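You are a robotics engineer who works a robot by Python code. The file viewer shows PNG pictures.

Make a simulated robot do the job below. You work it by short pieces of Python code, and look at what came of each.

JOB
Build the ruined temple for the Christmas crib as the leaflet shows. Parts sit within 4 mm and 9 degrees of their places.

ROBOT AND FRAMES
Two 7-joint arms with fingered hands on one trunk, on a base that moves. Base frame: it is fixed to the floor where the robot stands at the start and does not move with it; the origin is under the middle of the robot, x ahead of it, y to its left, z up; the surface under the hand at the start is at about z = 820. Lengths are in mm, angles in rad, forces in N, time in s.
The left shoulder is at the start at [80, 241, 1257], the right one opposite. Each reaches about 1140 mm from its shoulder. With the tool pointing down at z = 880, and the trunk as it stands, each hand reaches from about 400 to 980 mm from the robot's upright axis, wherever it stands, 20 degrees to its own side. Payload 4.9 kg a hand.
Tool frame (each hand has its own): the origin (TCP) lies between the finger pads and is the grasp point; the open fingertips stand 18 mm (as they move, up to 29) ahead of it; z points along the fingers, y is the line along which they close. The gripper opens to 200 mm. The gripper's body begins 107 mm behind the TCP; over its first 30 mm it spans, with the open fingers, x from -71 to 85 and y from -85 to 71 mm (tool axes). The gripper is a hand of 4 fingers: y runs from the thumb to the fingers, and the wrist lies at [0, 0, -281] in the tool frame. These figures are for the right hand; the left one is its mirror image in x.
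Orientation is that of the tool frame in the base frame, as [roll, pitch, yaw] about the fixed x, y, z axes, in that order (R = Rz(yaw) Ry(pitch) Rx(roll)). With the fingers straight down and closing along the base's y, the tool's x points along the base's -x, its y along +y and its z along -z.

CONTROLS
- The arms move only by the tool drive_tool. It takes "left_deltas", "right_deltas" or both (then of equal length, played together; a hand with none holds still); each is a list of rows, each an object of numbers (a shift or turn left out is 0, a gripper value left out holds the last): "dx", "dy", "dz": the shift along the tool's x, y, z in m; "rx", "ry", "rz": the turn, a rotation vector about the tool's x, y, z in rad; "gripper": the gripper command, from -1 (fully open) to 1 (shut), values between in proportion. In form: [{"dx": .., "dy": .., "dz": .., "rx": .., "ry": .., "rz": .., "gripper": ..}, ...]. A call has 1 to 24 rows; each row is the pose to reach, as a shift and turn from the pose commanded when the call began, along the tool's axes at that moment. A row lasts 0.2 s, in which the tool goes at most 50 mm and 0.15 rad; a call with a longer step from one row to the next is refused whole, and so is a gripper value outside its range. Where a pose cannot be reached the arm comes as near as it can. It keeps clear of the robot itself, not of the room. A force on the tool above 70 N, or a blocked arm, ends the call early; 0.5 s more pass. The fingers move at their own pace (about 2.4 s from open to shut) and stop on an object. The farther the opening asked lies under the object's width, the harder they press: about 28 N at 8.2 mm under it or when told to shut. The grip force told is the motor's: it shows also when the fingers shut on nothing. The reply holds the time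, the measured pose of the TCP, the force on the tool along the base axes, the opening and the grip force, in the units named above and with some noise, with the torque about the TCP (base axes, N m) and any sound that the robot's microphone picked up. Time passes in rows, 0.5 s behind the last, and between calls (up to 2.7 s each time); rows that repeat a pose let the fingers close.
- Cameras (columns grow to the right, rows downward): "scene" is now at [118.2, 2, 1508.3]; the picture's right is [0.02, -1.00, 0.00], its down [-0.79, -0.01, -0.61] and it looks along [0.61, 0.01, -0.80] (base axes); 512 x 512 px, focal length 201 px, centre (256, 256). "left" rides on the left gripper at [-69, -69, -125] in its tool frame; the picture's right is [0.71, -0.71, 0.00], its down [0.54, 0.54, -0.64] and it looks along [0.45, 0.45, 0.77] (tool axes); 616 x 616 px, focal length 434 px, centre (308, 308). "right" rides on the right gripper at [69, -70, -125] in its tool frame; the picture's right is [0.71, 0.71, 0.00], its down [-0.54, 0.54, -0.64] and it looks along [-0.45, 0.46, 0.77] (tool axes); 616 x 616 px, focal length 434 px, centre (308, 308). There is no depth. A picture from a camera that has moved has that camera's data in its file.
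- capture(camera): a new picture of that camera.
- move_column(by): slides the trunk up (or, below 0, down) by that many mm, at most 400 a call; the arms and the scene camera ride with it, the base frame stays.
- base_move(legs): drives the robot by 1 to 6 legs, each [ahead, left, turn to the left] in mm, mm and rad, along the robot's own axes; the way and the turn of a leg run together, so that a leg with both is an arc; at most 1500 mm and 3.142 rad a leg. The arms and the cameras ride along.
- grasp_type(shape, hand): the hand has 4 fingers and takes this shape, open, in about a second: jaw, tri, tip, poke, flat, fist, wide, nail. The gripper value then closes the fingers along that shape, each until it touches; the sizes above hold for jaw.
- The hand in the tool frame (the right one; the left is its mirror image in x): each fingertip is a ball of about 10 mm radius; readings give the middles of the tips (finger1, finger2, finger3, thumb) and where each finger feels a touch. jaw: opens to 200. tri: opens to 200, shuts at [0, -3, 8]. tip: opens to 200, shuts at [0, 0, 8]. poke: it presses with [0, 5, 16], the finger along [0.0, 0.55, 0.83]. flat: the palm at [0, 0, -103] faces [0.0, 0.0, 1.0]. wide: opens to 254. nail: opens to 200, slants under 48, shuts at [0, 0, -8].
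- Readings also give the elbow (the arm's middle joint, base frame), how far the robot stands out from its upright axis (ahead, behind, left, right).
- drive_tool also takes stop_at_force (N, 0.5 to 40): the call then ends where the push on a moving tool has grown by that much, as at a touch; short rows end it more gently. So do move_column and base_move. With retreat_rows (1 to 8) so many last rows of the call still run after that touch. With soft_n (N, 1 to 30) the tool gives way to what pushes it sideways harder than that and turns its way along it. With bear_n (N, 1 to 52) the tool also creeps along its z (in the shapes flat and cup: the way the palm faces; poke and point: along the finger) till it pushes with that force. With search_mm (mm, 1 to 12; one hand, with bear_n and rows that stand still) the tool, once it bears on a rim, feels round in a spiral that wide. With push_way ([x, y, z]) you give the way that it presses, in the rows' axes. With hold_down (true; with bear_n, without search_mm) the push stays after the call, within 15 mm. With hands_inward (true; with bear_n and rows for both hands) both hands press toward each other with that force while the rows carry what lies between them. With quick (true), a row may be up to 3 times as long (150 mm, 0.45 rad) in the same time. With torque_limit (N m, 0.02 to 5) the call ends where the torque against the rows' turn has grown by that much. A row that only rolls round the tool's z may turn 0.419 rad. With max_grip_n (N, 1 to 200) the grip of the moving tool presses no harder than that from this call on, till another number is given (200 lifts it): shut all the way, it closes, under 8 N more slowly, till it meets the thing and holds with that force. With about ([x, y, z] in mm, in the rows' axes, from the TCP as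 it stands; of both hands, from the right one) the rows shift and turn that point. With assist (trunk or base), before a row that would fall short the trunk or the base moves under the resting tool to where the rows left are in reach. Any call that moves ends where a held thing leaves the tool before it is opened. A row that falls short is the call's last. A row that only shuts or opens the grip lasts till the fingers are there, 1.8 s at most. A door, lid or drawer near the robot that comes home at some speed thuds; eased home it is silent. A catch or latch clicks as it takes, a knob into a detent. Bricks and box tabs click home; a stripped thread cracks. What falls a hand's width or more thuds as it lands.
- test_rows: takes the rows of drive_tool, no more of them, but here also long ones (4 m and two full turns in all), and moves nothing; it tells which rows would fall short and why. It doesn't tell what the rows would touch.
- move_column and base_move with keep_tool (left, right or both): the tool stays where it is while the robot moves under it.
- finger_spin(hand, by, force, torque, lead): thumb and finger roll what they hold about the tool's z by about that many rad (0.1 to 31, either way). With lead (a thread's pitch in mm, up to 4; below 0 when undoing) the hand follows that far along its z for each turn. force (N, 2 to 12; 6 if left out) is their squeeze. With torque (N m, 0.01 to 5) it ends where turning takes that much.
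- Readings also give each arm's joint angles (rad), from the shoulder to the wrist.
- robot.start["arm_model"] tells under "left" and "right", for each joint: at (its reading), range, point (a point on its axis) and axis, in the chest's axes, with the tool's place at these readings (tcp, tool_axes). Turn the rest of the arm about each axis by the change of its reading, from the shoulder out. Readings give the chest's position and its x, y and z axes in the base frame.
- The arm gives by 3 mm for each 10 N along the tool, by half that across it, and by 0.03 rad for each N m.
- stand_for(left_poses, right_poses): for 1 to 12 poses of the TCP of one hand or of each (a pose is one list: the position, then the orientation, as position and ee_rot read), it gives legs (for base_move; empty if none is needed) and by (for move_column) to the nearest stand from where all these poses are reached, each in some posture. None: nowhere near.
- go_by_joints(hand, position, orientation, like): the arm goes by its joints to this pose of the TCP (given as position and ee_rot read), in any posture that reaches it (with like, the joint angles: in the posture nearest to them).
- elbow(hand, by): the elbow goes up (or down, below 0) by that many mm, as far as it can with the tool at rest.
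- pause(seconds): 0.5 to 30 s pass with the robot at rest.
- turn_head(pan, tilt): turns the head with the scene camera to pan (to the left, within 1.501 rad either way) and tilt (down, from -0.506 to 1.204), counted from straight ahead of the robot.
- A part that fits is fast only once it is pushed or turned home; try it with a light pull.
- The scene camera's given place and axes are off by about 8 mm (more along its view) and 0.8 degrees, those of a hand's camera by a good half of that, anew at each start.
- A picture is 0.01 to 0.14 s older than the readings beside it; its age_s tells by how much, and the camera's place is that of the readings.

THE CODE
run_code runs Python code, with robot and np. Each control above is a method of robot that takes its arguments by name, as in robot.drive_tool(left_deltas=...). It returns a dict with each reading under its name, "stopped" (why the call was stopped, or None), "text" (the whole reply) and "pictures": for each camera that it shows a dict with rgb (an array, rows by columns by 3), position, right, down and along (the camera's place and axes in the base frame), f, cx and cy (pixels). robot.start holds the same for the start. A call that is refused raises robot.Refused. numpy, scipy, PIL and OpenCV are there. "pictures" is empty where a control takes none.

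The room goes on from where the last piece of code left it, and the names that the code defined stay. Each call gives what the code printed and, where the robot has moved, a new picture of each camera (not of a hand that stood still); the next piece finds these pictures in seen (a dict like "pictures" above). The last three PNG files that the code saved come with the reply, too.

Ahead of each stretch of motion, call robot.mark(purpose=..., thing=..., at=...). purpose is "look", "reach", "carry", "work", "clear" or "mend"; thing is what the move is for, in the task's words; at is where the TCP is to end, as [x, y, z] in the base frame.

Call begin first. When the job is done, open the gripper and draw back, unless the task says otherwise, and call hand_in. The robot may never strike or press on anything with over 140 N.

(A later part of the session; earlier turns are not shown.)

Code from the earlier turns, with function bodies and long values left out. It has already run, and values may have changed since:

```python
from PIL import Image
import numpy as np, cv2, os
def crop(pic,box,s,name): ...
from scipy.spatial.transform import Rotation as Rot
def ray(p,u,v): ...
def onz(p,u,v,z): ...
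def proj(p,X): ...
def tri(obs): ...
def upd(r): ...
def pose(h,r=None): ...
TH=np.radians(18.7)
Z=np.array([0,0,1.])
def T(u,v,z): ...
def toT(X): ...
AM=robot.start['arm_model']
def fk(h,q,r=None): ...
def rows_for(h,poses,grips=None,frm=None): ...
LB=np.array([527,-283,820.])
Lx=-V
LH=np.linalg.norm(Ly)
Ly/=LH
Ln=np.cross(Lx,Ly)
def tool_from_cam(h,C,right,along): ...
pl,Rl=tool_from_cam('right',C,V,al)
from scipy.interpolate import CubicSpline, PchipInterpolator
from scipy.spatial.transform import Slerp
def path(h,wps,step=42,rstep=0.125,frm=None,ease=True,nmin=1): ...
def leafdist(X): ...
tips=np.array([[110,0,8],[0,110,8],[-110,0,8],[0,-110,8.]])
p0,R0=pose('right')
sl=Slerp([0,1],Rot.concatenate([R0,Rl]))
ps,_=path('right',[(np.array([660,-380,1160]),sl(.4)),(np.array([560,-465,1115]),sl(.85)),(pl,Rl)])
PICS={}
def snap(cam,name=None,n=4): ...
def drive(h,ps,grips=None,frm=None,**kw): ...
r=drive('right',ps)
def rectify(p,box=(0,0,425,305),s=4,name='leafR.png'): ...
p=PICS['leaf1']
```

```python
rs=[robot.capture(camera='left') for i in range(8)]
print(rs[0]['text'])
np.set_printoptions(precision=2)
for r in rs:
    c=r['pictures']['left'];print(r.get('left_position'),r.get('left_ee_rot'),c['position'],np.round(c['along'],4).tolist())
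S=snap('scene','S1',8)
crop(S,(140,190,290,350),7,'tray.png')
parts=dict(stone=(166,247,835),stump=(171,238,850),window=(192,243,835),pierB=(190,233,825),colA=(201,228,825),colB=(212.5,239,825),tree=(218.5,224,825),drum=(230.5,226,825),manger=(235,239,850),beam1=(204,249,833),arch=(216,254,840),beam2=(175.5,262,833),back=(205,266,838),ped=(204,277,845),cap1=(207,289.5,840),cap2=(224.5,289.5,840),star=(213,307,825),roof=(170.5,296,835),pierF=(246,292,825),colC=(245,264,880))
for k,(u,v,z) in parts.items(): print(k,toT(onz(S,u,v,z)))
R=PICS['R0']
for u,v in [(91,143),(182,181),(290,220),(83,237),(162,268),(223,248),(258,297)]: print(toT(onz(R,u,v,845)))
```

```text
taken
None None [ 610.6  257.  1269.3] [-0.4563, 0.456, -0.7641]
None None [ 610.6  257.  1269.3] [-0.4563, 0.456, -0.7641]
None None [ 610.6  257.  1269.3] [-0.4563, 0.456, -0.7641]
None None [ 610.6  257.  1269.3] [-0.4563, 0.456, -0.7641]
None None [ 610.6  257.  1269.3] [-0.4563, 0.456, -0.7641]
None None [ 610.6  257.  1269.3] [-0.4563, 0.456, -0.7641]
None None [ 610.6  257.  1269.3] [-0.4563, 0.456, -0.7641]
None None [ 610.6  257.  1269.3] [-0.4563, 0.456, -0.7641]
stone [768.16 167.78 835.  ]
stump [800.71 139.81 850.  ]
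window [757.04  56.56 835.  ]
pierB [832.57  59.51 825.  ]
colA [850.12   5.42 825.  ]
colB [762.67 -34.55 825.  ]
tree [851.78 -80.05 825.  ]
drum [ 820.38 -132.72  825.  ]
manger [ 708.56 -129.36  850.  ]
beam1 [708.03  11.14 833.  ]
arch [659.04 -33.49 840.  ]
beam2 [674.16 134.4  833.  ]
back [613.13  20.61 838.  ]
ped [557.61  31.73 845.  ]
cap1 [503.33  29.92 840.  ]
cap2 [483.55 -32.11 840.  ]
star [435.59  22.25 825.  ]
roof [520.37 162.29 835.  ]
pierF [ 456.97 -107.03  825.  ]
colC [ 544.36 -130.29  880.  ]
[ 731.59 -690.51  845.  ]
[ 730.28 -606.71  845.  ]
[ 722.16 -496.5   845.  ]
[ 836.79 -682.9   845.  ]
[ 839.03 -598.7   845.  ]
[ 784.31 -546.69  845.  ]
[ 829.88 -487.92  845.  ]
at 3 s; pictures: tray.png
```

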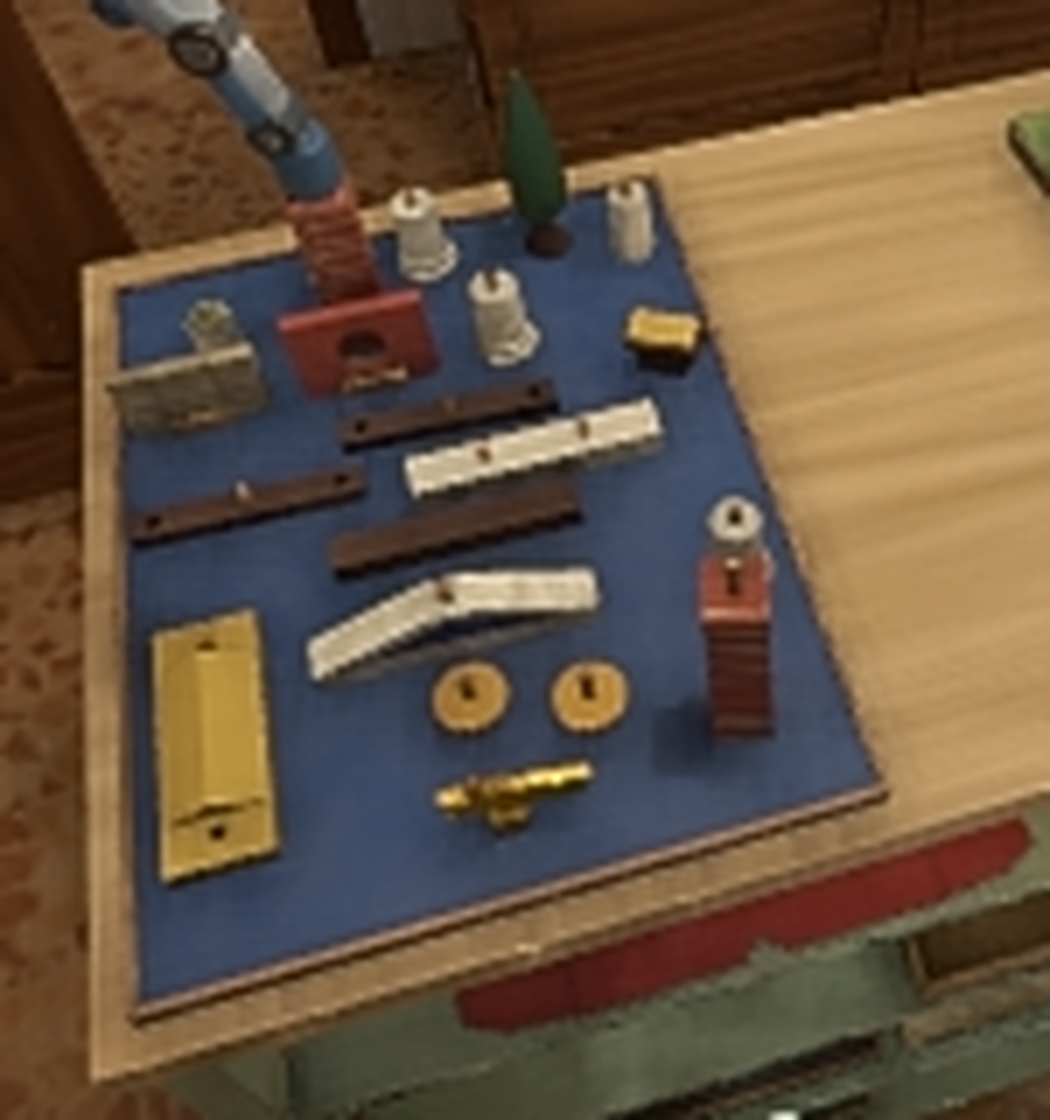

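```python
from scipy.optimize import least_squares
a=rs[0]['pictures']['left']['rgb'].astype(float);b=rs[1]['pictures']['left']['rgb'].astype(float);print('noise',(a-b).std())
def fkc(h,q):
    return fk(h,q,{'chest axes':np.eye(3),'chest position':np.zeros(3)})
def ik(h,p,Rr,chest,head,q0):
    Rc=Rot.from_euler('z',head);pc=Rc.inv().apply(p-chest);Rt=(Rc.inv()*Rr)
    lo,hi=np.array(AM[h]['range']).T
    def f(q):
        _,t,A=fkc(h,q)
        return np.r_[t-pc,300*(Rt.inv()*Rot.from_matrix(A)).as_rotvec(),1.0*(q-q0)]
    s=least_squares(f,np.clip(q0,lo+.06,hi-.06),bounds=(lo+.05,hi-.05))
    pts,_,_=fkc(h,s.x)
    return s.x,np.linalg.norm(s.fun[:6]),Rc.apply(pts)+chest
def RL(phi):
    """left tool pointing down, camera looking toward heading phi (deg, table frame)"""
    return Rot.from_euler('z',TH+np.radians(phi-135))*Rot.from_matrix(np.diag([-1,1,-1.]))
q0=np.array([0.5,1.3,-1.2,1.6,1.5,-1.5,0.])
tests=dict(stump=(800,140,860),roof=(520,162,840),star=(440,22,860),pierF=(470,-110,940),pierFh=(470,-110,1100),tree=(837,-683,930),treeh=(837,-683,1000),colR=(731,-690,880),pR=(839,-599,1050),top=(725,-550,1120),wall=(835,-543,880))
for vr,hd,dz in[(-380,0,0),(-420,0,0),(-380,0,100),(-420,0,100)]:
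    print(vr,hd,dz)
    ch=T(30,vr,1257+dz)
    for k,t in tests.items():
        q,e,pts=ik('left',T(*t),RL(0),ch,hd,q0)
        print('  ',k,round(e,1),q,toT(pts[3]).round(0))
```

```text
noise 3.2723107688732562
-380 0 0
   stump 0.0 [ 1.48  1.31 -1.52  1.41  1.31 -1.58 -0.54] [ 390.  203. 1146.]
   roof 0.0 [ 1.82  2.   -2.29  2.1   1.65 -0.76 -0.37] [ 241.  239. 1418.]
   star 0.0 [ 1.82  2.05 -2.27  2.51  1.31 -0.79  0.16] [ 241.  230. 1439.]
   pierF 31.3 [ 1.73  1.26 -1.57  2.52  1.46 -1.84  0.32] [ 290.  237. 1121.]
   pierFh 15.8 [ 1.62  1.44 -1.09  2.52  1.93 -1.96  0.49] [ 337.  242. 1218.]
   tree 0.0 [ 0.01  1.43 -1.37  0.73  1.33 -1.6   0.24] [ 588. -351. 1207.]
   treeh 0.0 [ 0.01  1.51 -1.35  0.74  1.37 -1.68  0.24] [ 591. -351. 1243.]
   colR 0.0 [ 0.14  1.31 -1.41  1.18  1.28 -1.62  0.55] [ 597. -298. 1153.]
   pR 0.0 [ 0.24  1.54 -1.32  1.03  1.42 -1.77  0.32] [ 619. -255. 1255.]
   top 0.0 [ 0.44  1.58 -1.27  1.53  1.57 -1.87  0.64] [ 626. -167. 1277.]
   wall 0.0 [ 0.38  1.32 -1.42  1.19  1.28 -1.62  0.32] [ 614. -192. 1154.]
-420 0 0
   stump 0.0 [ 1.49  1.32 -1.51  1.34  1.31 -1.58 -0.62] [ 386.  167. 1148.]
   roof 0.0 [ 1.82  2.02 -2.34  2.02  1.75 -0.73 -0.52] [ 239.  196. 1424.]
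   star 2.3 [ 1.82  2.11 -2.34  2.44  1.38 -0.69  0.03] [ 238.  178. 1464.]
   pierF 23.2 [ 1.82  1.68 -1.75  2.52  1.55 -1.4   0.23] [ 253.  225. 1297.]
   pierFh 7.8 [ 1.74  1.44 -1.1   2.52  1.91 -1.96  0.35] [ 283.  219. 1216.]
   tree 0.0 [ 0.14  1.41 -1.38  0.91  1.33 -1.63  0.29] [ 605. -339. 1197.]
   treeh 0.0 [ 0.14  1.49 -1.35  0.91  1.37 -1.7   0.3 ] [ 608. -340. 1234.]
   colR 0.0 [ 0.24  1.3  -1.42  1.3   1.27 -1.64  0.57] [ 605. -295. 1145.]
   pR 0.0 [ 0.33  1.52 -1.32  1.14  1.43 -1.78  0.33] [ 625. -253. 1249.]
   top 0.0 [ 0.52  1.58 -1.26  1.61  1.59 -1.88  0.63] [ 624. -168. 1274.]
   wall 0.0 [ 0.47  1.31 -1.43  1.27  1.28 -1.63  0.31] [ 612. -193. 1149.]
-380 0 100
   stump 0.0 [ 1.46  1.23 -1.63  1.32  1.25 -1.44 -0.57] [ 393.  188. 1207.]
   roof 0.0 [ 1.82  1.76 -2.34  2.    1.41 -0.81 -0.29] [ 242.  265. 1411.]
   star 0.0 [ 1.82  1.76 -2.38  2.39  1.05 -0.91  0.22] [ 241.  265. 1411.]
   pierF 11.7 [ 1.72  1.46 -1.99  2.52  1.2  -1.43  0.39] [ 293.  253. 1292.]
   pierFh 32.4 [ 1.67  1.27 -1.36  2.52  1.64 -1.96  0.39] [ 316.  232. 1232.]
   tree 0.0 [-0.03  1.33 -1.4   0.61  1.29 -1.48  0.18] [ 571. -368. 1260.]
   treeh 0.0 [ 0.01  1.4  -1.38  0.71  1.32 -1.57  0.23] [ 584. -354. 1292.]
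   colR 0.0 [ 0.11  1.21 -1.45  1.08  1.2  -1.5   0.5 ] [ 579. -307. 1204.]
   pR 0.0 [ 0.25  1.42 -1.37  1.05  1.34 -1.67  0.32] [ 616. -250. 1300.]
   top 0.0 [ 0.46  1.44 -1.34  1.58  1.45 -1.8   0.63] [ 624. -158. 1312.]
   wall 0.0 [ 0.36  1.21 -1.47  1.09  1.21 -1.5   0.27] [ 599. -205. 1206.]
-420 0 100
   stump 0.0 [ 1.47  1.23 -1.6   1.24  1.26 -1.44 -0.66] [ 391.  150. 1208.]
   roof 0.0 [ 1.82  1.78 -2.37  1.92  1.51 -0.76 -0.42] [ 241.  224. 1422.]
   star 0.0 [ 1.82  1.84 -2.43  2.33  1.12 -0.79  0.13] [ 239.  220. 1445.]
   pierF 3.9 [ 1.82  1.53 -2.01  2.52  1.2  -1.36  0.29] [ 250.  226. 1321.]
   pierFh 24.2 [ 1.79  1.26 -1.36  2.52  1.62 -1.96  0.25] [ 264.  206. 1230.]
   tree 0.0 [ 0.11  1.31 -1.41  0.82  1.27 -1.51  0.25] [ 592. -351. 1249.]
   treeh 0.0 [ 0.13  1.38 -1.39  0.89  1.31 -1.59  0.28] [ 602. -341. 1282.]
   colR 0.0 [ 0.22  1.18 -1.47  1.21  1.18 -1.53  0.52] [ 587. -302. 1195.]
   pR 0.0 [ 0.35  1.4  -1.38  1.16  1.34 -1.68  0.33] [ 621. -248. 1294.]
   top 0.0 [ 0.54  1.44 -1.34  1.66  1.46 -1.81  0.63] [ 620. -159. 1308.]
   wall 0.0 [ 0.45  1.2  -1.49  1.18  1.2  -1.51  0.27] [ 598. -205. 1201.]
at 3 s; pictures: none, as the robot has not moved
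```

```python
tests=dict(stump=(800,140,860),stoneh=(768,168,1000),roof=(520,162,840),star=(440,22,860),starh=(440,22,1000),pierF=(470,-110,940),pierFh=(470,-110,1050),tree=(837,-683,930),treeh=(837,-683,1000),pR=(839,-599,1050),top=(725,-550,1120))
for ur,vr,hd,dz in[(30,-470,18.7,0),(30,-470,18.7,60),(30,-440,12,30),(30,-500,18.7,30),(30,-480,10,30)]:
    print(ur,vr,hd,dz)
    ch=T(ur,vr,1257+dz)
    for k,t in tests.items():
        q,e,pts=ik('left',T(*t),RL(0),ch,np.radians(hd),q0)
        print('  ',k,round(e,1),q,round(np.linalg.norm(pts[5]-pts[1])))
```

```text
30 -470 18.7 0
   stump 0.0 [ 0.96  1.34 -1.46  0.99  1.32 -1.54 -0.77] 796
   stoneh 0.0 [ 1.06  1.48 -1.36  1.11  1.39 -1.72 -0.75] 774
   roof 0.0 [ 1.66  1.35 -1.7   1.84  1.32 -1.52 -0.58] 587
   star 0.0 [ 1.73  1.42 -1.8   2.28  1.31 -1.5  -0.21] 436
   starh 0.0 [ 1.7   1.35 -1.39  2.32  1.53 -1.86 -0.19] 420
   pierF 0.0 [ 1.45  1.36 -1.58  2.41  1.43 -1.72  0.17] 387
   pierFh 0.0 [ 1.38  1.4  -1.28  2.4   1.68 -1.9   0.22] 392
   tree 0.1 [-0.42  1.48 -1.36  0.29  1.35 -1.55 -0.08] 863
   treeh 0.1 [-0.4   1.56 -1.35  0.33  1.36 -1.63 -0.06] 862
   pR 0.0 [-0.1   1.57 -1.34  0.79  1.41 -1.74  0.09] 826
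   top 0.0 [ 0.17  1.6  -1.29  1.39  1.56 -1.86  0.44] 713
30 -470 18.7 60
   stump 0.0 [ 0.94  1.28 -1.49  0.92  1.29 -1.47 -0.8 ] 807
   stoneh 0.0 [ 1.06  1.42 -1.41  1.11  1.36 -1.65 -0.76] 775
   roof 0.0 [ 1.64  1.33 -1.81  1.79  1.28 -1.41 -0.58] 604
   star 0.0 [ 1.71  1.42 -1.95  2.23  1.22 -1.37 -0.2 ] 455
   starh 0.0 [ 1.73  1.38 -1.57  2.32  1.43 -1.7  -0.21] 421
   pierF 0.0 [ 1.46  1.36 -1.75  2.38  1.3  -1.61  0.15] 397
   pierFh 0.0 [ 1.42  1.37 -1.44  2.41  1.54 -1.81  0.19] 385
   tree 3.3 [-0.46  1.42 -1.36  0.2   1.34 -1.46 -0.13] 864
   treeh 0.1 [-0.41  1.49 -1.36  0.31  1.35 -1.56 -0.07] 863
   pR 0.0 [-0.08  1.5  -1.36  0.81  1.38 -1.67  0.1 ] 823
   top 0.0 [ 0.19  1.52 -1.33  1.43  1.49 -1.81  0.44] 704
30 -440 12 30
   stump 0.0 [ 1.16  1.3  -1.5   1.14  1.3  -1.52 -0.69] 768
   stoneh 0.0 [ 1.25  1.43 -1.38  1.28  1.38 -1.71 -0.67] 740
   roof 0.0 [ 1.82  1.37 -1.8   1.92  1.3  -1.43 -0.52] 563
   star 0.0 [ 1.82  1.57 -1.99  2.34  1.28 -1.28 -0.1 ] 413
   starh 0.0 [ 1.82  2.02 -1.83  2.41  1.71 -1.07 -0.17] 386
   pierF 0.0 [ 1.58  1.37 -1.69  2.48  1.36 -1.65  0.24] 359
   pierFh 0.0 [ 1.52  1.37 -1.35  2.49  1.63 -1.86  0.29] 355
   tree 0.0 [-0.23  1.42 -1.38  0.51  1.33 -1.54  0.07] 853
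   treeh 0.0 [-0.21  1.5  -1.36  0.56  1.36 -1.63  0.09] 849
   pR 0.0 [ 0.04  1.52 -1.34  0.91  1.39 -1.72  0.19] 809
   top 0.0 [ 0.28  1.55 -1.3   1.47  1.53 -1.84  0.52] 693
30 -500 18.7 30
   stump 0.0 [ 0.94  1.32 -1.46  0.87  1.31 -1.5  -0.87] 816
   stoneh 0.0 [ 1.06  1.46 -1.38  1.03  1.37 -1.68 -0.83] 790
   roof 0.0 [ 1.66  1.33 -1.73  1.75  1.31 -1.47 -0.66] 615
   star 0.0 [ 1.75  1.42 -1.86  2.21  1.28 -1.43 -0.29] 462
   starh 0.0 [ 1.75  1.36 -1.48  2.27  1.47 -1.78 -0.29] 438
   pierF 0.0 [ 1.52  1.37 -1.66  2.37  1.37 -1.66  0.07] 401
   pierFh 0.0 [ 1.46  1.37 -1.35  2.38  1.59 -1.87  0.12] 398
   tree 0.0 [-0.26  1.42 -1.38  0.55  1.34 -1.55  0.02] 850
   treeh 0.0 [-0.24  1.5  -1.36  0.6   1.36 -1.63  0.04] 846
   pR 0.0 [-0.01  1.52 -1.35  0.9   1.4  -1.72  0.11] 811
   top 0.0 [ 0.24  1.56 -1.3   1.47  1.53 -1.84  0.43] 695
30 -480 10 30
   stump 0.0 [ 1.21  1.3  -1.49  1.07  1.3  -1.52 -0.78] 783
   stoneh 0.0 [ 1.31  1.43 -1.38  1.2   1.37 -1.7  -0.76] 757
   roof 0.0 [ 1.82  1.57 -1.96  1.84  1.47 -1.2  -0.59] 587
   star 0.0 [ 1.82  1.79 -2.12  2.29  1.37 -1.02 -0.17] 433
   starh 17.3 [ 1.82  2.11 -1.95  2.33  1.78 -0.99 -0.3 ] 418
   pierF 0.0 [ 1.73  1.39 -1.7   2.46  1.36 -1.63  0.11] 366
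   pierFh 0.0 [ 1.66  1.35 -1.34  2.47  1.62 -1.89  0.16] 363
   tree 0.0 [-0.01  1.39 -1.39  0.81  1.32 -1.58  0.18] 823
   treeh 0.0 [-0.01  1.47 -1.36  0.84  1.36 -1.66  0.19] 819
   pR 0.0 [ 0.19  1.5  -1.34  1.08  1.4  -1.74  0.23] 781
   top 0.0 [ 0.41  1.54 -1.3   1.58  1.55 -1.85  0.52] 666
at 3 s; pictures: none, as the robot has not moved
```

```python
def sim_legs(legs,x=-0.2,y=-2.8,h=-0.003):
    out=[]
    for a,l,w in legs:
        for i in range(20):
            hm=h+w/40;x+=(a*np.cos(hm)-l*np.sin(hm))/20;y+=(a*np.sin(hm)+l*np.cos(hm))/20;h+=w/20;out.append((x,y,h))
    return out
goal=T(25,-500,0);w=0.285
l1=np.array([122,-370.]);rest=goal[:2]-np.array([-0.2,-2.8])-l1
c,s=np.cos(-w/2),np.sin(-w/2);l2=np.array([[c,-s],[s,c]])@rest
legs=[[*l1,0],[*l2,w]];print(legs)
pr,Rr=pose('right');pts=np.r_[pr+Rr.apply(tips),[pr+Rr.apply([0,0,-110])]]
for x,y,h in sim_legs(legs)[3::4]:
    W=Rot.from_euler('z',h+.003).apply(pts-[-.2,-2.8,0])+[x,y,0]
    print(toT([x,y,0]),leafdist(W).round())
```

```text
[[np.float64(122.0), np.float64(-370.0), 0], [np.float64(48.378586213634904), np.float64(-100.68095227975684), 0.285]]
[ -1.93 -80.5    0.  ] [218. 149. 148. 217. 289.]
[  -2.78 -158.42    0.  ] [218. 150. 151. 219. 290.]
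[  -3.63 -236.33    0.  ] [219. 150. 180. 240. 291.]
[  -4.48 -314.25    0.  ] [221. 153. 233. 282. 308.]
[  -5.32 -392.16    0.  ] [242. 182. 297. 338. 342.]
[  -2.05 -414.26    0.  ] [218. 157. 278. 318. 317.]
[   2.48 -436.13    0.  ] [193. 132. 261. 301. 291.]
[   8.24 -457.71    0.  ] [170. 109. 246. 285. 267.]
[  15.23 -478.93    0.  ] [148.  88. 235. 271. 243.]
[  23.41 -499.71    0.  ] [128.  76. 229. 260. 220.]
at 3 s; pictures: none, as the robot has not moved
```

```python
robot.mark(purpose='reach',thing='manger',at=T(580,-200,1142).tolist())
r=upd(robot.base_move(legs=[[float(x) for x in l] for l in legs]));print(r['text'])
snap('left','L1');snap('right','R1');snap('scene','S2')
print(toT(r['left_position']),toT(r['right_position']))
```

```text
clock: 6.9
left_position: [612.5, 1.7, 1144.0]
left_ee_rot: [3.141, -0.002, -2.856]
left_contact_force: [0.1, -0.3, 0.0]
left_ft_torque: [-0.03, 0.04, -0.01]
left_width: 199.7
left_grasp_force: 0.0
left_shape: jaw
left_fingertips: [[-109.9, 0.5, 8.1], [0.5, 109.6, 7.9], [109.6, 0.1, 7.6], [0.3, -110.2, 8.0]]
left_joint angles: [1.105, 1.496, -1.098, 2.115, 1.761, -2.012, 2.606]
left_elbow: [308.5, 224.8, 1242.4]
right_position: [824.7, -802.5, 1063.8]
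right_ee_rot: [2.686, 0.412, 2.874]
right_contact_force: [0.3, -0.4, -0.2]
right_ft_torque: [-0.04, 0.0, -0.06]
right_width: 199.8
right_grasp_force: 0.0
right_shape: jaw
right_fingertips: [[109.2, 0.2, 7.9], [-0.4, 109.4, 8.0], [-108.8, -0.3, 7.9], [0.6, -110.1, 8.2]]
right_joint angles: [1.754, 1.025, -1.107, 2.306, 1.388, -1.649, -0.761]
right_elbow: [406.9, -1057.3, 1042.4]
trunk travel left (down, up): [-275.0, 565.0]
robot x, y, heading: [181.6, -468.0, 0.286]
stands out: [662.0, 300.0, 711.0, 717.0]
chest position: [189.1, -462.5, 1256.6]
chest axes: [[0.9592, 0.2826, -0.0032], [-0.2826, 0.9592, 0.0009], [0.0033, 0.0001, 1.0]]
head pan, tilt: [0.017, 0.915]
[ 580.71 -194.77 1144.  ] [  523.87 -1024.55  1063.8 ]
at 7 s; pictures: scene, right, left
```

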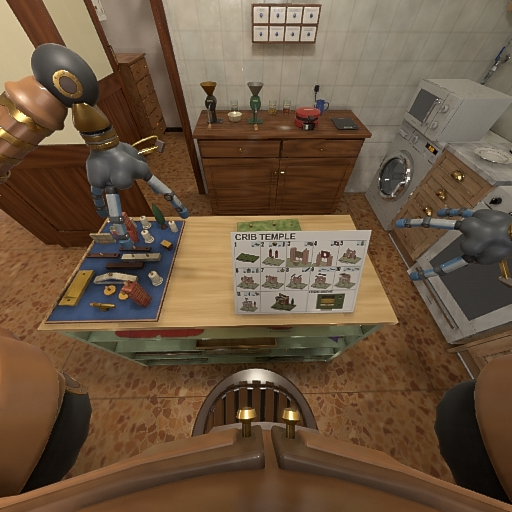

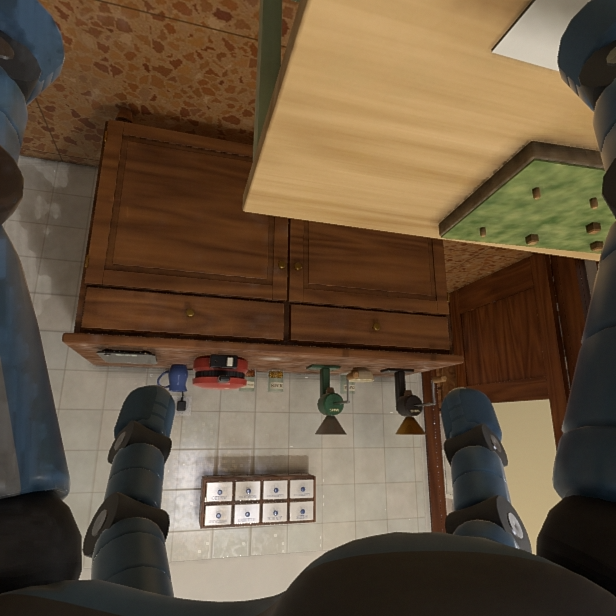

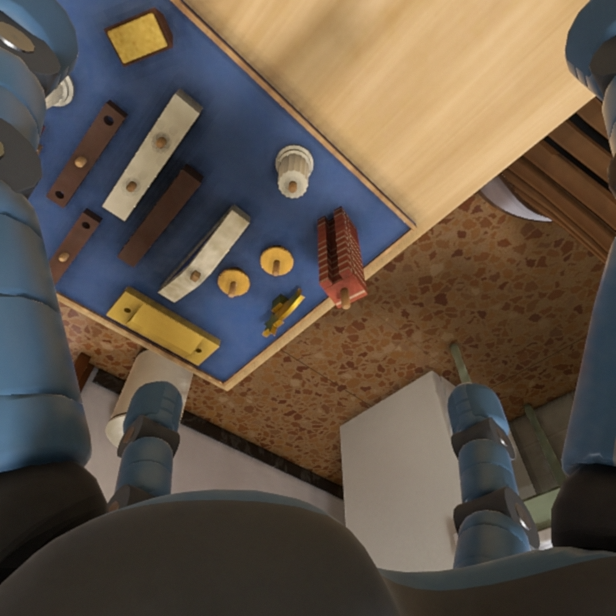

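```python
crop(PICS['L1'],(30,0,430,400),3.4,'a.png');crop(PICS['S2'],(40,190,200,330),8,'b.png');crop(PICS['R1'],(420,120,616,270),6,'c.png');
```

```text
at 7 s; pictures: a.png, b.png, c.png
```

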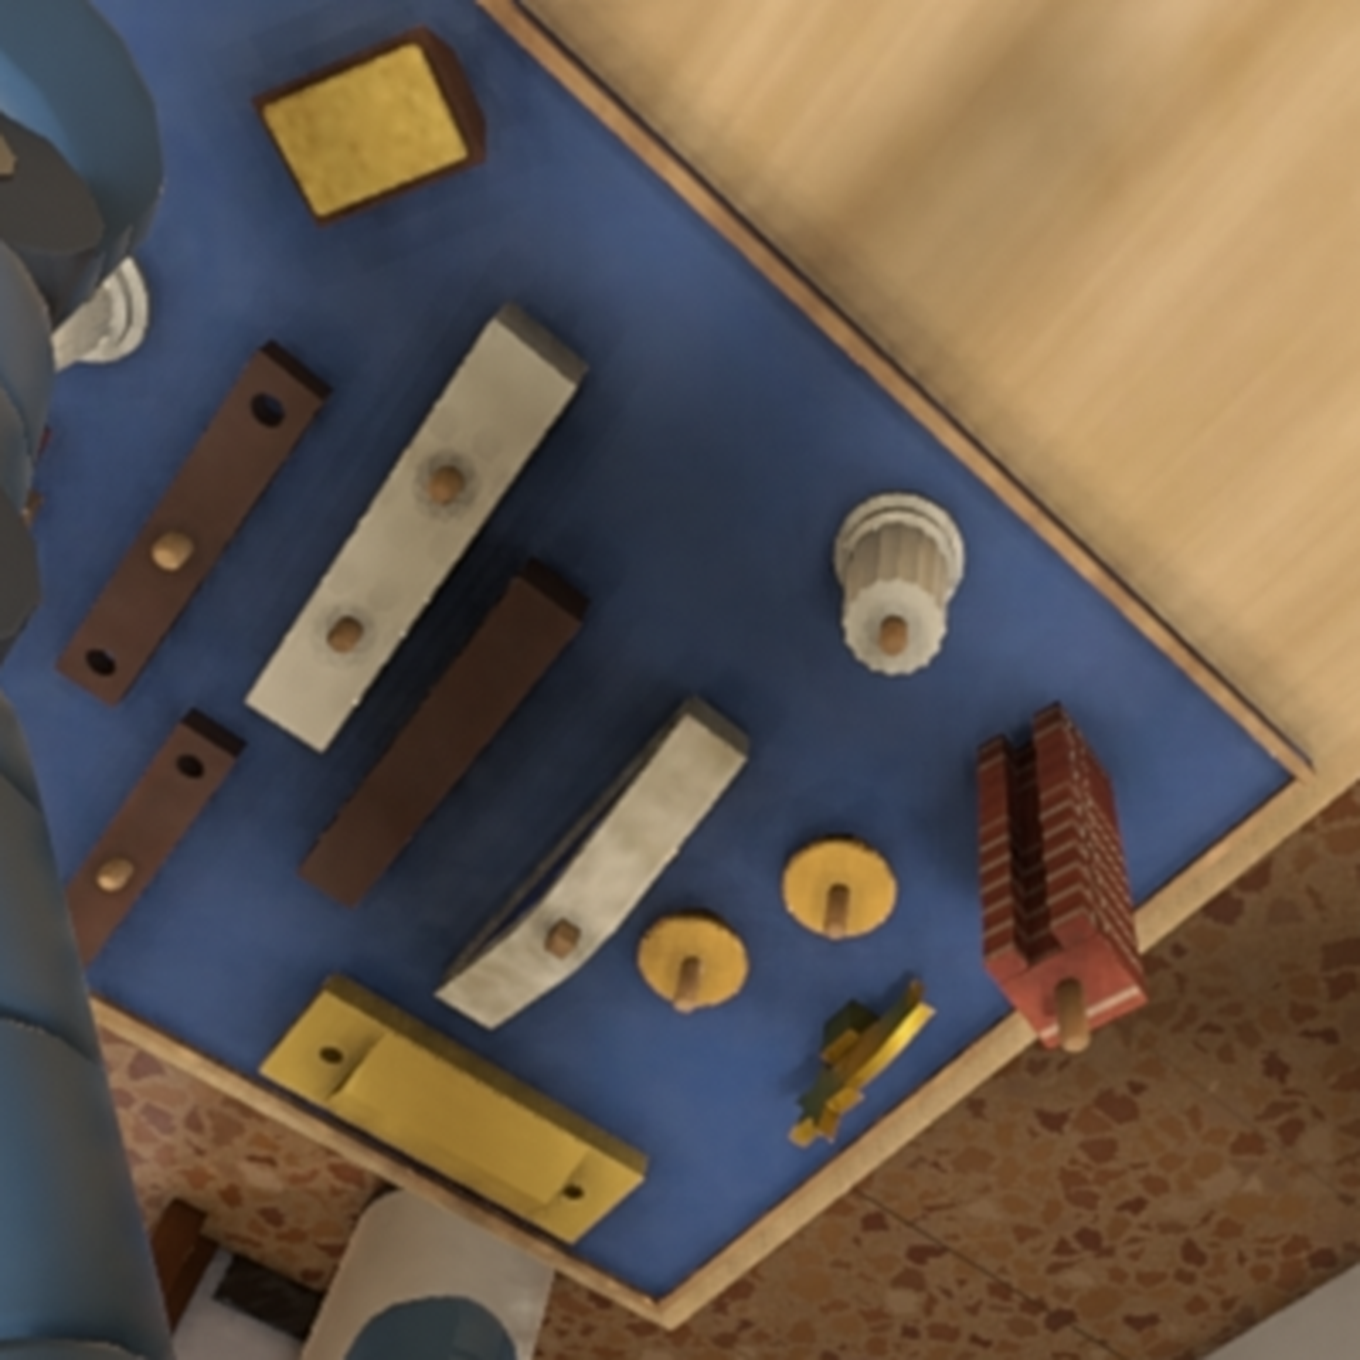

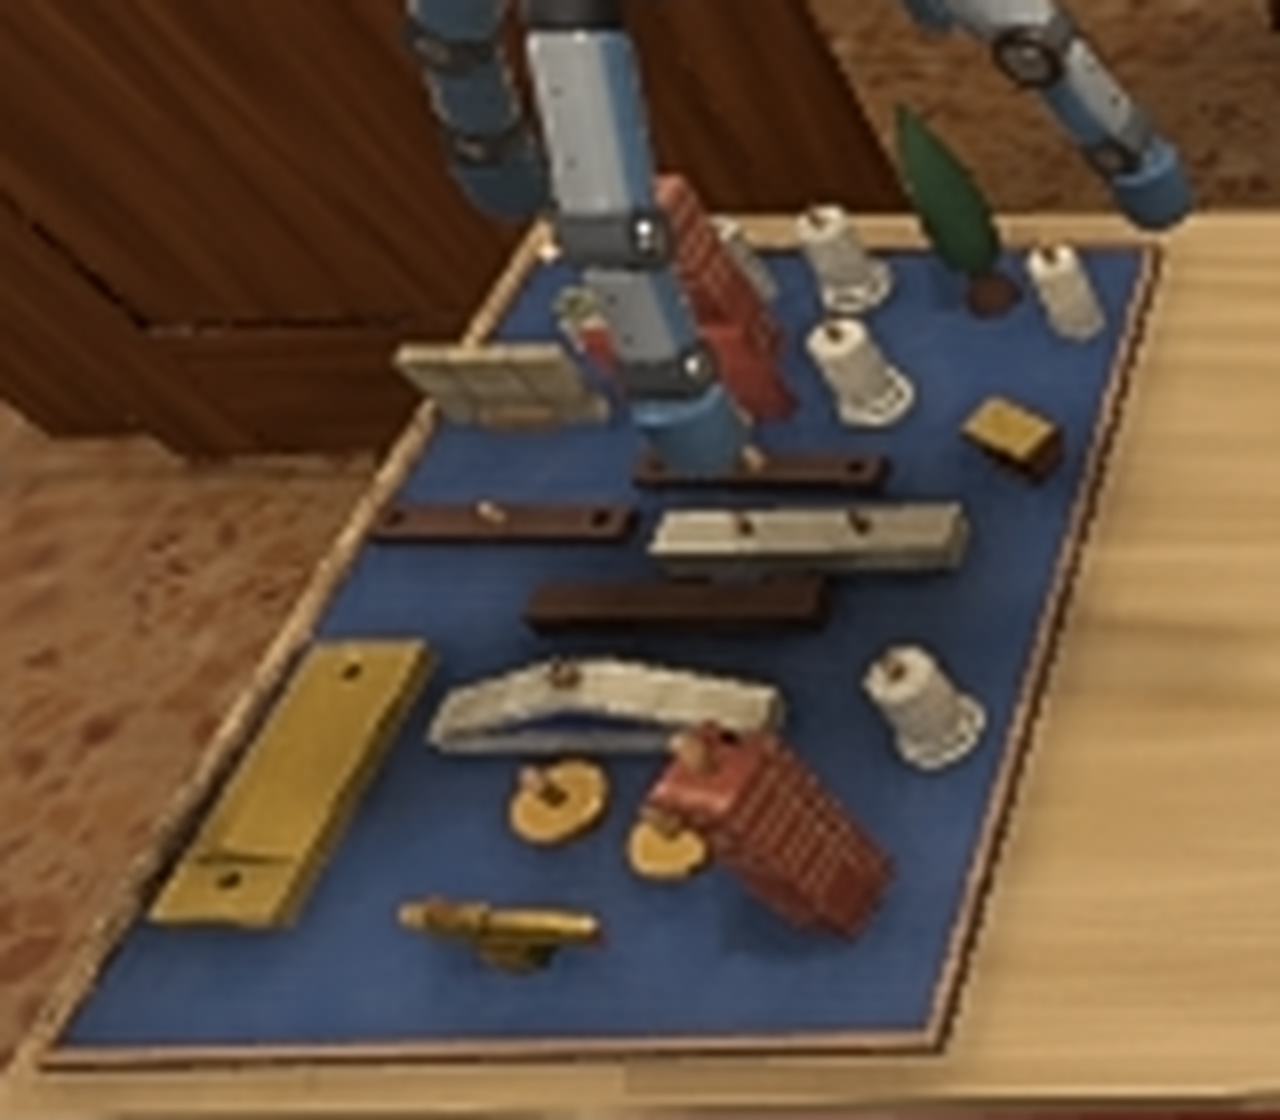

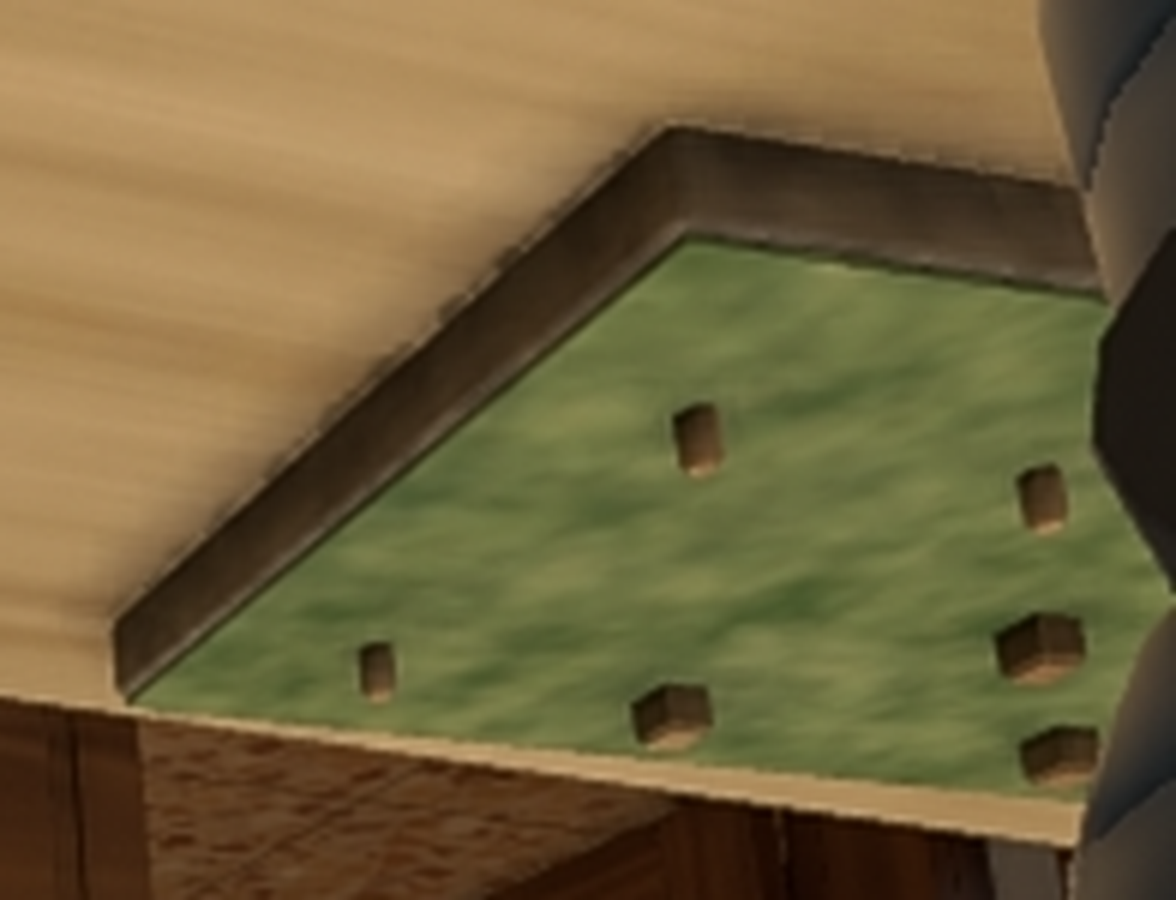

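```python
S=PICS['S2']
print('leaf corners',toT(tri([(S,370.5,230.5),(PICS['S1'],429,183)])[0]),toT(tri([(S,234,232),(PICS['S1'],330,204)])[0]))
L1=PICS['L1']
mc=[toT(onz(L1,30+u/3.4,v/3.4,853)) for u,v in[(253,103),(422,28),(486,161),(320,225)]]
print(np.array(mc),np.mean(mc,0))
# observer pose
C=T(625,-1065,1030);tg=T(775,-560,960)
al=(tg-C)/np.linalg.norm(tg-C)
pO,RO=tool_from_cam('right',C,np.cross(Z,al),al)
print('obs',toT(pO),toT(pO+RO.apply(tips)),leafdist(pO+RO.apply(tips)),'wrist',toT(pO+RO.apply([0,0,-281])))
psR,_=path('right',[(pO,RO)],nmin=16)
for p,r in psR[1::2]: print(toT(p),leafdist(p+r.apply(tips)).round())
psL,_=path('left',[(T(660,-130,1090),RL(35))],nmin=16)
print(len(psL),len(psR))
print(robot.test_rows(left_deltas=rows_for('left',psL),right_deltas=rows_for('right',psR))['text'])
```

```text
leaf corners [ 551.28 -847.53 1084.52] [ 565.47 -445.9  1073.6 ]
[[ 732.05 -114.25  853.  ]
 [ 709.97 -154.87  853.  ]
 [ 684.75 -141.59  853.  ]
 [ 707.86 -101.25  853.  ]] [ 708.66 -127.99  853.  ]
obs [ 668.29 -912.85 1003.68] [[ 578.72 -940.64  945.62]
 [ 611.76 -830.45 1050.34]
 [ 760.88 -874.74 1049.9 ]
 [ 727.85 -984.93  945.18]] [120.96  65.18 208.17 252.59] wrist [  614.99 -1094.36  1211.47]
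[  538.8  -1013.    1057.59] [118.  62. 216. 250.]
[ 558.05 -998.11 1049.57] [108.  46. 201. 239.]
[ 577.31 -983.22 1041.55] [100.  36. 191. 232.]
[ 596.56 -968.33 1033.54] [ 95.  34. 186. 228.]
[ 615.82 -953.44 1025.52] [ 95.  40. 187. 229.]
[ 635.07 -938.54 1017.5 ] [100.  49. 191. 234.]
[ 654.33 -923.65 1009.49] [111.  58. 200. 244.]
[ 668.29 -912.85 1003.68] [121.  65. 208. 253.]
16 16
every row is in reach
left fingertips at the last pose, as now bent (base frame): [[682.0, -19.0, 1082.0], [774.0, 106.0, 1082.0], [649.0, 198.0, 1082.0], [557.0, 73.0, 1082.0]]
right fingertips at the last pose, as now bent (base frame): [[851.0, -704.0, 946.0], [847.0, -590.0, 1050.0], [1001.0, -585.0, 1049.0], [1006.0, -699.0, 945.0]]
at 7 s; pictures: scene
```

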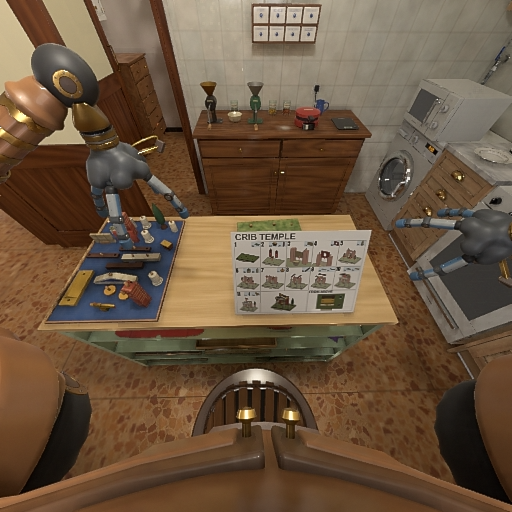

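```python
p0,R0=pose('right');sl=Slerp([0,1],Rot.concatenate([R0,RO]))
psR,_=path('right',[(T(625,-1000,1030),sl(.5)),(pO,RO)],nmin=16)
hp=np.r_[tips,tips*[.95,.95,0]+[0,0,-50],tips*[.65,.65,0]+[0,0,-110]]
dm=min(leafdist(p+r.apply(hp)).min() for p,r in psR);print(dm,len(psR))
assert dm>50 and len(psR)==len(psL)
robot.mark(purpose='reach',thing='manger',at=T(660,-130,1090).tolist())
r=upd(robot.drive_tool(left_deltas=rows_for('left',psL),right_deltas=rows_for('right',psR)));print(r['text'])
snap('left','L2');snap('right','R2');snap('scene','S3');
```

```text
49.76846853119726 16
Traceback (most recent call last):
  File "code14", line 6, in <module>
    assert dm>50 and len(psR)==len(psL)
           ^^^^^^^^^^^^^^^^^^^^^^^^^^^^
AssertionError
at 7 s; pictures: none, as the robot has not moved
```

```python
psR,_=path('right',[(T(630,-1010,1030),sl(.5)),(pO,RO)],nmin=16)
dm=min(leafdist(p+r.apply(hp)).min() for p,r in psR);print(dm,len(psR))
assert dm>48 and len(psR)==len(psL)
robot.mark(purpose='reach',thing='manger',at=T(660,-130,1090).tolist())
r=upd(robot.drive_tool(left_deltas=rows_for('left',psL),right_deltas=rows_for('right',psR)));print(r['text'])
snap('left','L2');snap('right','R2');snap('scene','S3');
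```

```text
49.76846853119728 16
clock: 10.6
left_position: [666.7, 89.7, 1090.5]
left_ee_rot: [3.141, 0.001, 1.726]
left_contact_force: [-0.9, 0.8, -0.2]
left_ft_torque: [-0.03, -0.02, 0.0]
left_width: 199.7
left_grasp_force: 0.0
left_shape: jaw
left_fingertips: [[-109.9, 0.5, 8.1], [0.5, 109.6, 7.9], [109.6, 0.1, 7.6], [0.3, -110.2, 8.0]]
left_joint angles: [1.194, 1.688, -1.4, 1.908, 1.735, -1.689, 0.6]
left_elbow: [274.3, 227.4, 1315.4]
right_position: [925.5, -648.9, 1002.2]
right_ee_rot: [2.568, 0.491, -2.47]
right_contact_force: [-0.3, -0.2, -0.3]
right_ft_torque: [0.01, -0.02, 0.02]
right_width: 199.8
right_grasp_force: 0.0
right_shape: jaw
right_fingertips: [[109.2, 0.2, 7.9], [-0.4, 109.4, 8.0], [-108.8, -0.3, 7.9], [0.6, -110.1, 8.2]]
right_joint angles: [1.285, 1.051, -1.133, 1.726, 1.717, -1.634, -1.728]
right_elbow: [577.8, -985.3, 1047.5]
left joints allow a turn about the tool's z of: [3.491, -2.443]
right joints allow a turn about the tool's z of: [5.411, -1.222]
trunk travel left (down, up): [-275.0, 565.0]
robot x, y, heading: [181.6, -468.1, 0.286]
stands out: [763.0, 300.0, 718.0, 695.0]
chest position: [190.1, -461.6, 1257.5]
chest axes: [[0.9593, 0.2824, -0.0039], [-0.2824, 0.9593, 0.0], [0.0038, 0.0011, 1.0]]
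head pan, tilt: [0.017, 0.915]
at 11 s; pictures: scene, right, left
```

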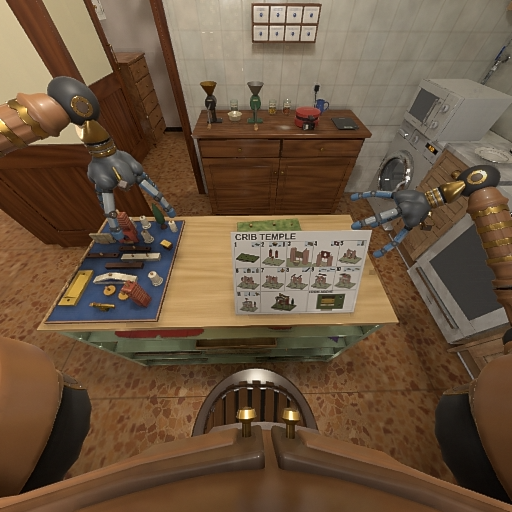

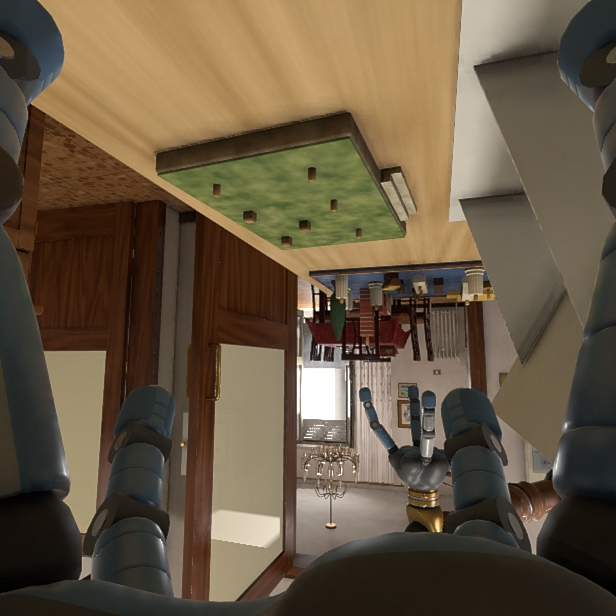

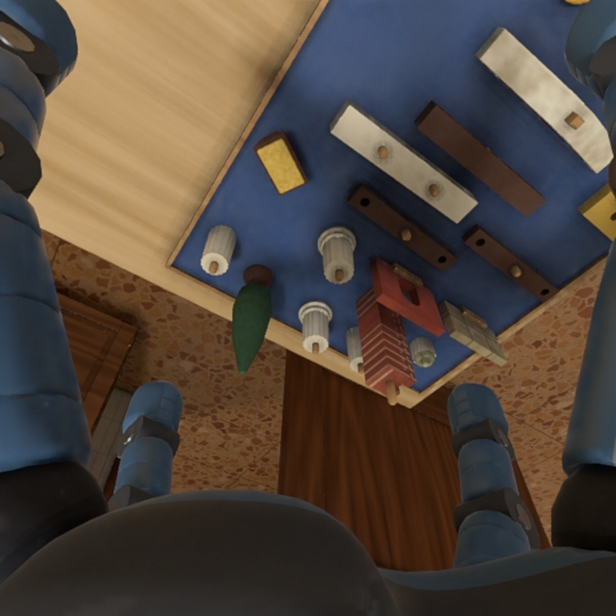

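```python
from PIL import ImageDraw, ImageFont
try: FONT=ImageFont.truetype('DejaVuSans.ttf',13)
except Exception: FONT=ImageFont.load_default()
def zoom(p,box,s,name=None,lines=None,pts=None,gain=1.0,gamma=1.0,flip=False,tick=10):
    """enlarged crop; axes labelled in picture coordinates (pixel edges at integers)"""
    a=p['rgb'].astype(float)/255
    a=np.clip((a*gain)**gamma,0,1)
    im=Image.fromarray((a*255+.5).astype(np.uint8)).crop(box);im=im.resize((int(im.width*s),int(im.height*s)),Image.BICUBIC)
    W,H=im.size
    def tf(u,v):
        x,y=(u-box[0])*s,(v-box[1])*s
        return (W-x,H-y) if flip else (x,y)
    if flip: im=im.rotate(180)
    d=ImageDraw.Draw(im)
    for L in lines or []:
        col=(0,255,0)
        if isinstance(L,tuple): L,col=L
        d.line([tf(*q) for q in L],fill=col,width=1)
    for q in (pts if pts is not None else []):
        x,y=tf(*q);d.line([x-5,y,x+5,y],fill=(255,0,255));d.line([x,y-5,x,y+5],fill=(255,0,255))
    if tick:
        for u in range(int(np.ceil(box[0]/tick)*tick),box[2],tick):
            x,_=tf(u,0);d.line([x,0,x,7],fill='yellow');d.text((x+2,6),str(u),fill='yellow',font=FONT)
        for v in range(int(np.ceil(box[1]/tick)*tick),box[3],tick):
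            _,y=tf(0,v);d.line([0,y,7,y],fill='yellow');d.text((8,y-6),str(v),fill='yellow',font=FONT)
    if name: im.save(name)
    return im
zoom(PICS['L2'],(150,210,530,420),4,'a.png',tick=20,gamma=.8);zoom(PICS['L2'],(240,10,616,310),4,'b.png',tick=20,gamma=.8);zoom(PICS['L1'],(30,0,330,400),4,'c.png',tick=20,gamma=.8);
```

```text
at 11 s; pictures: a.png, b.png, c.png
```

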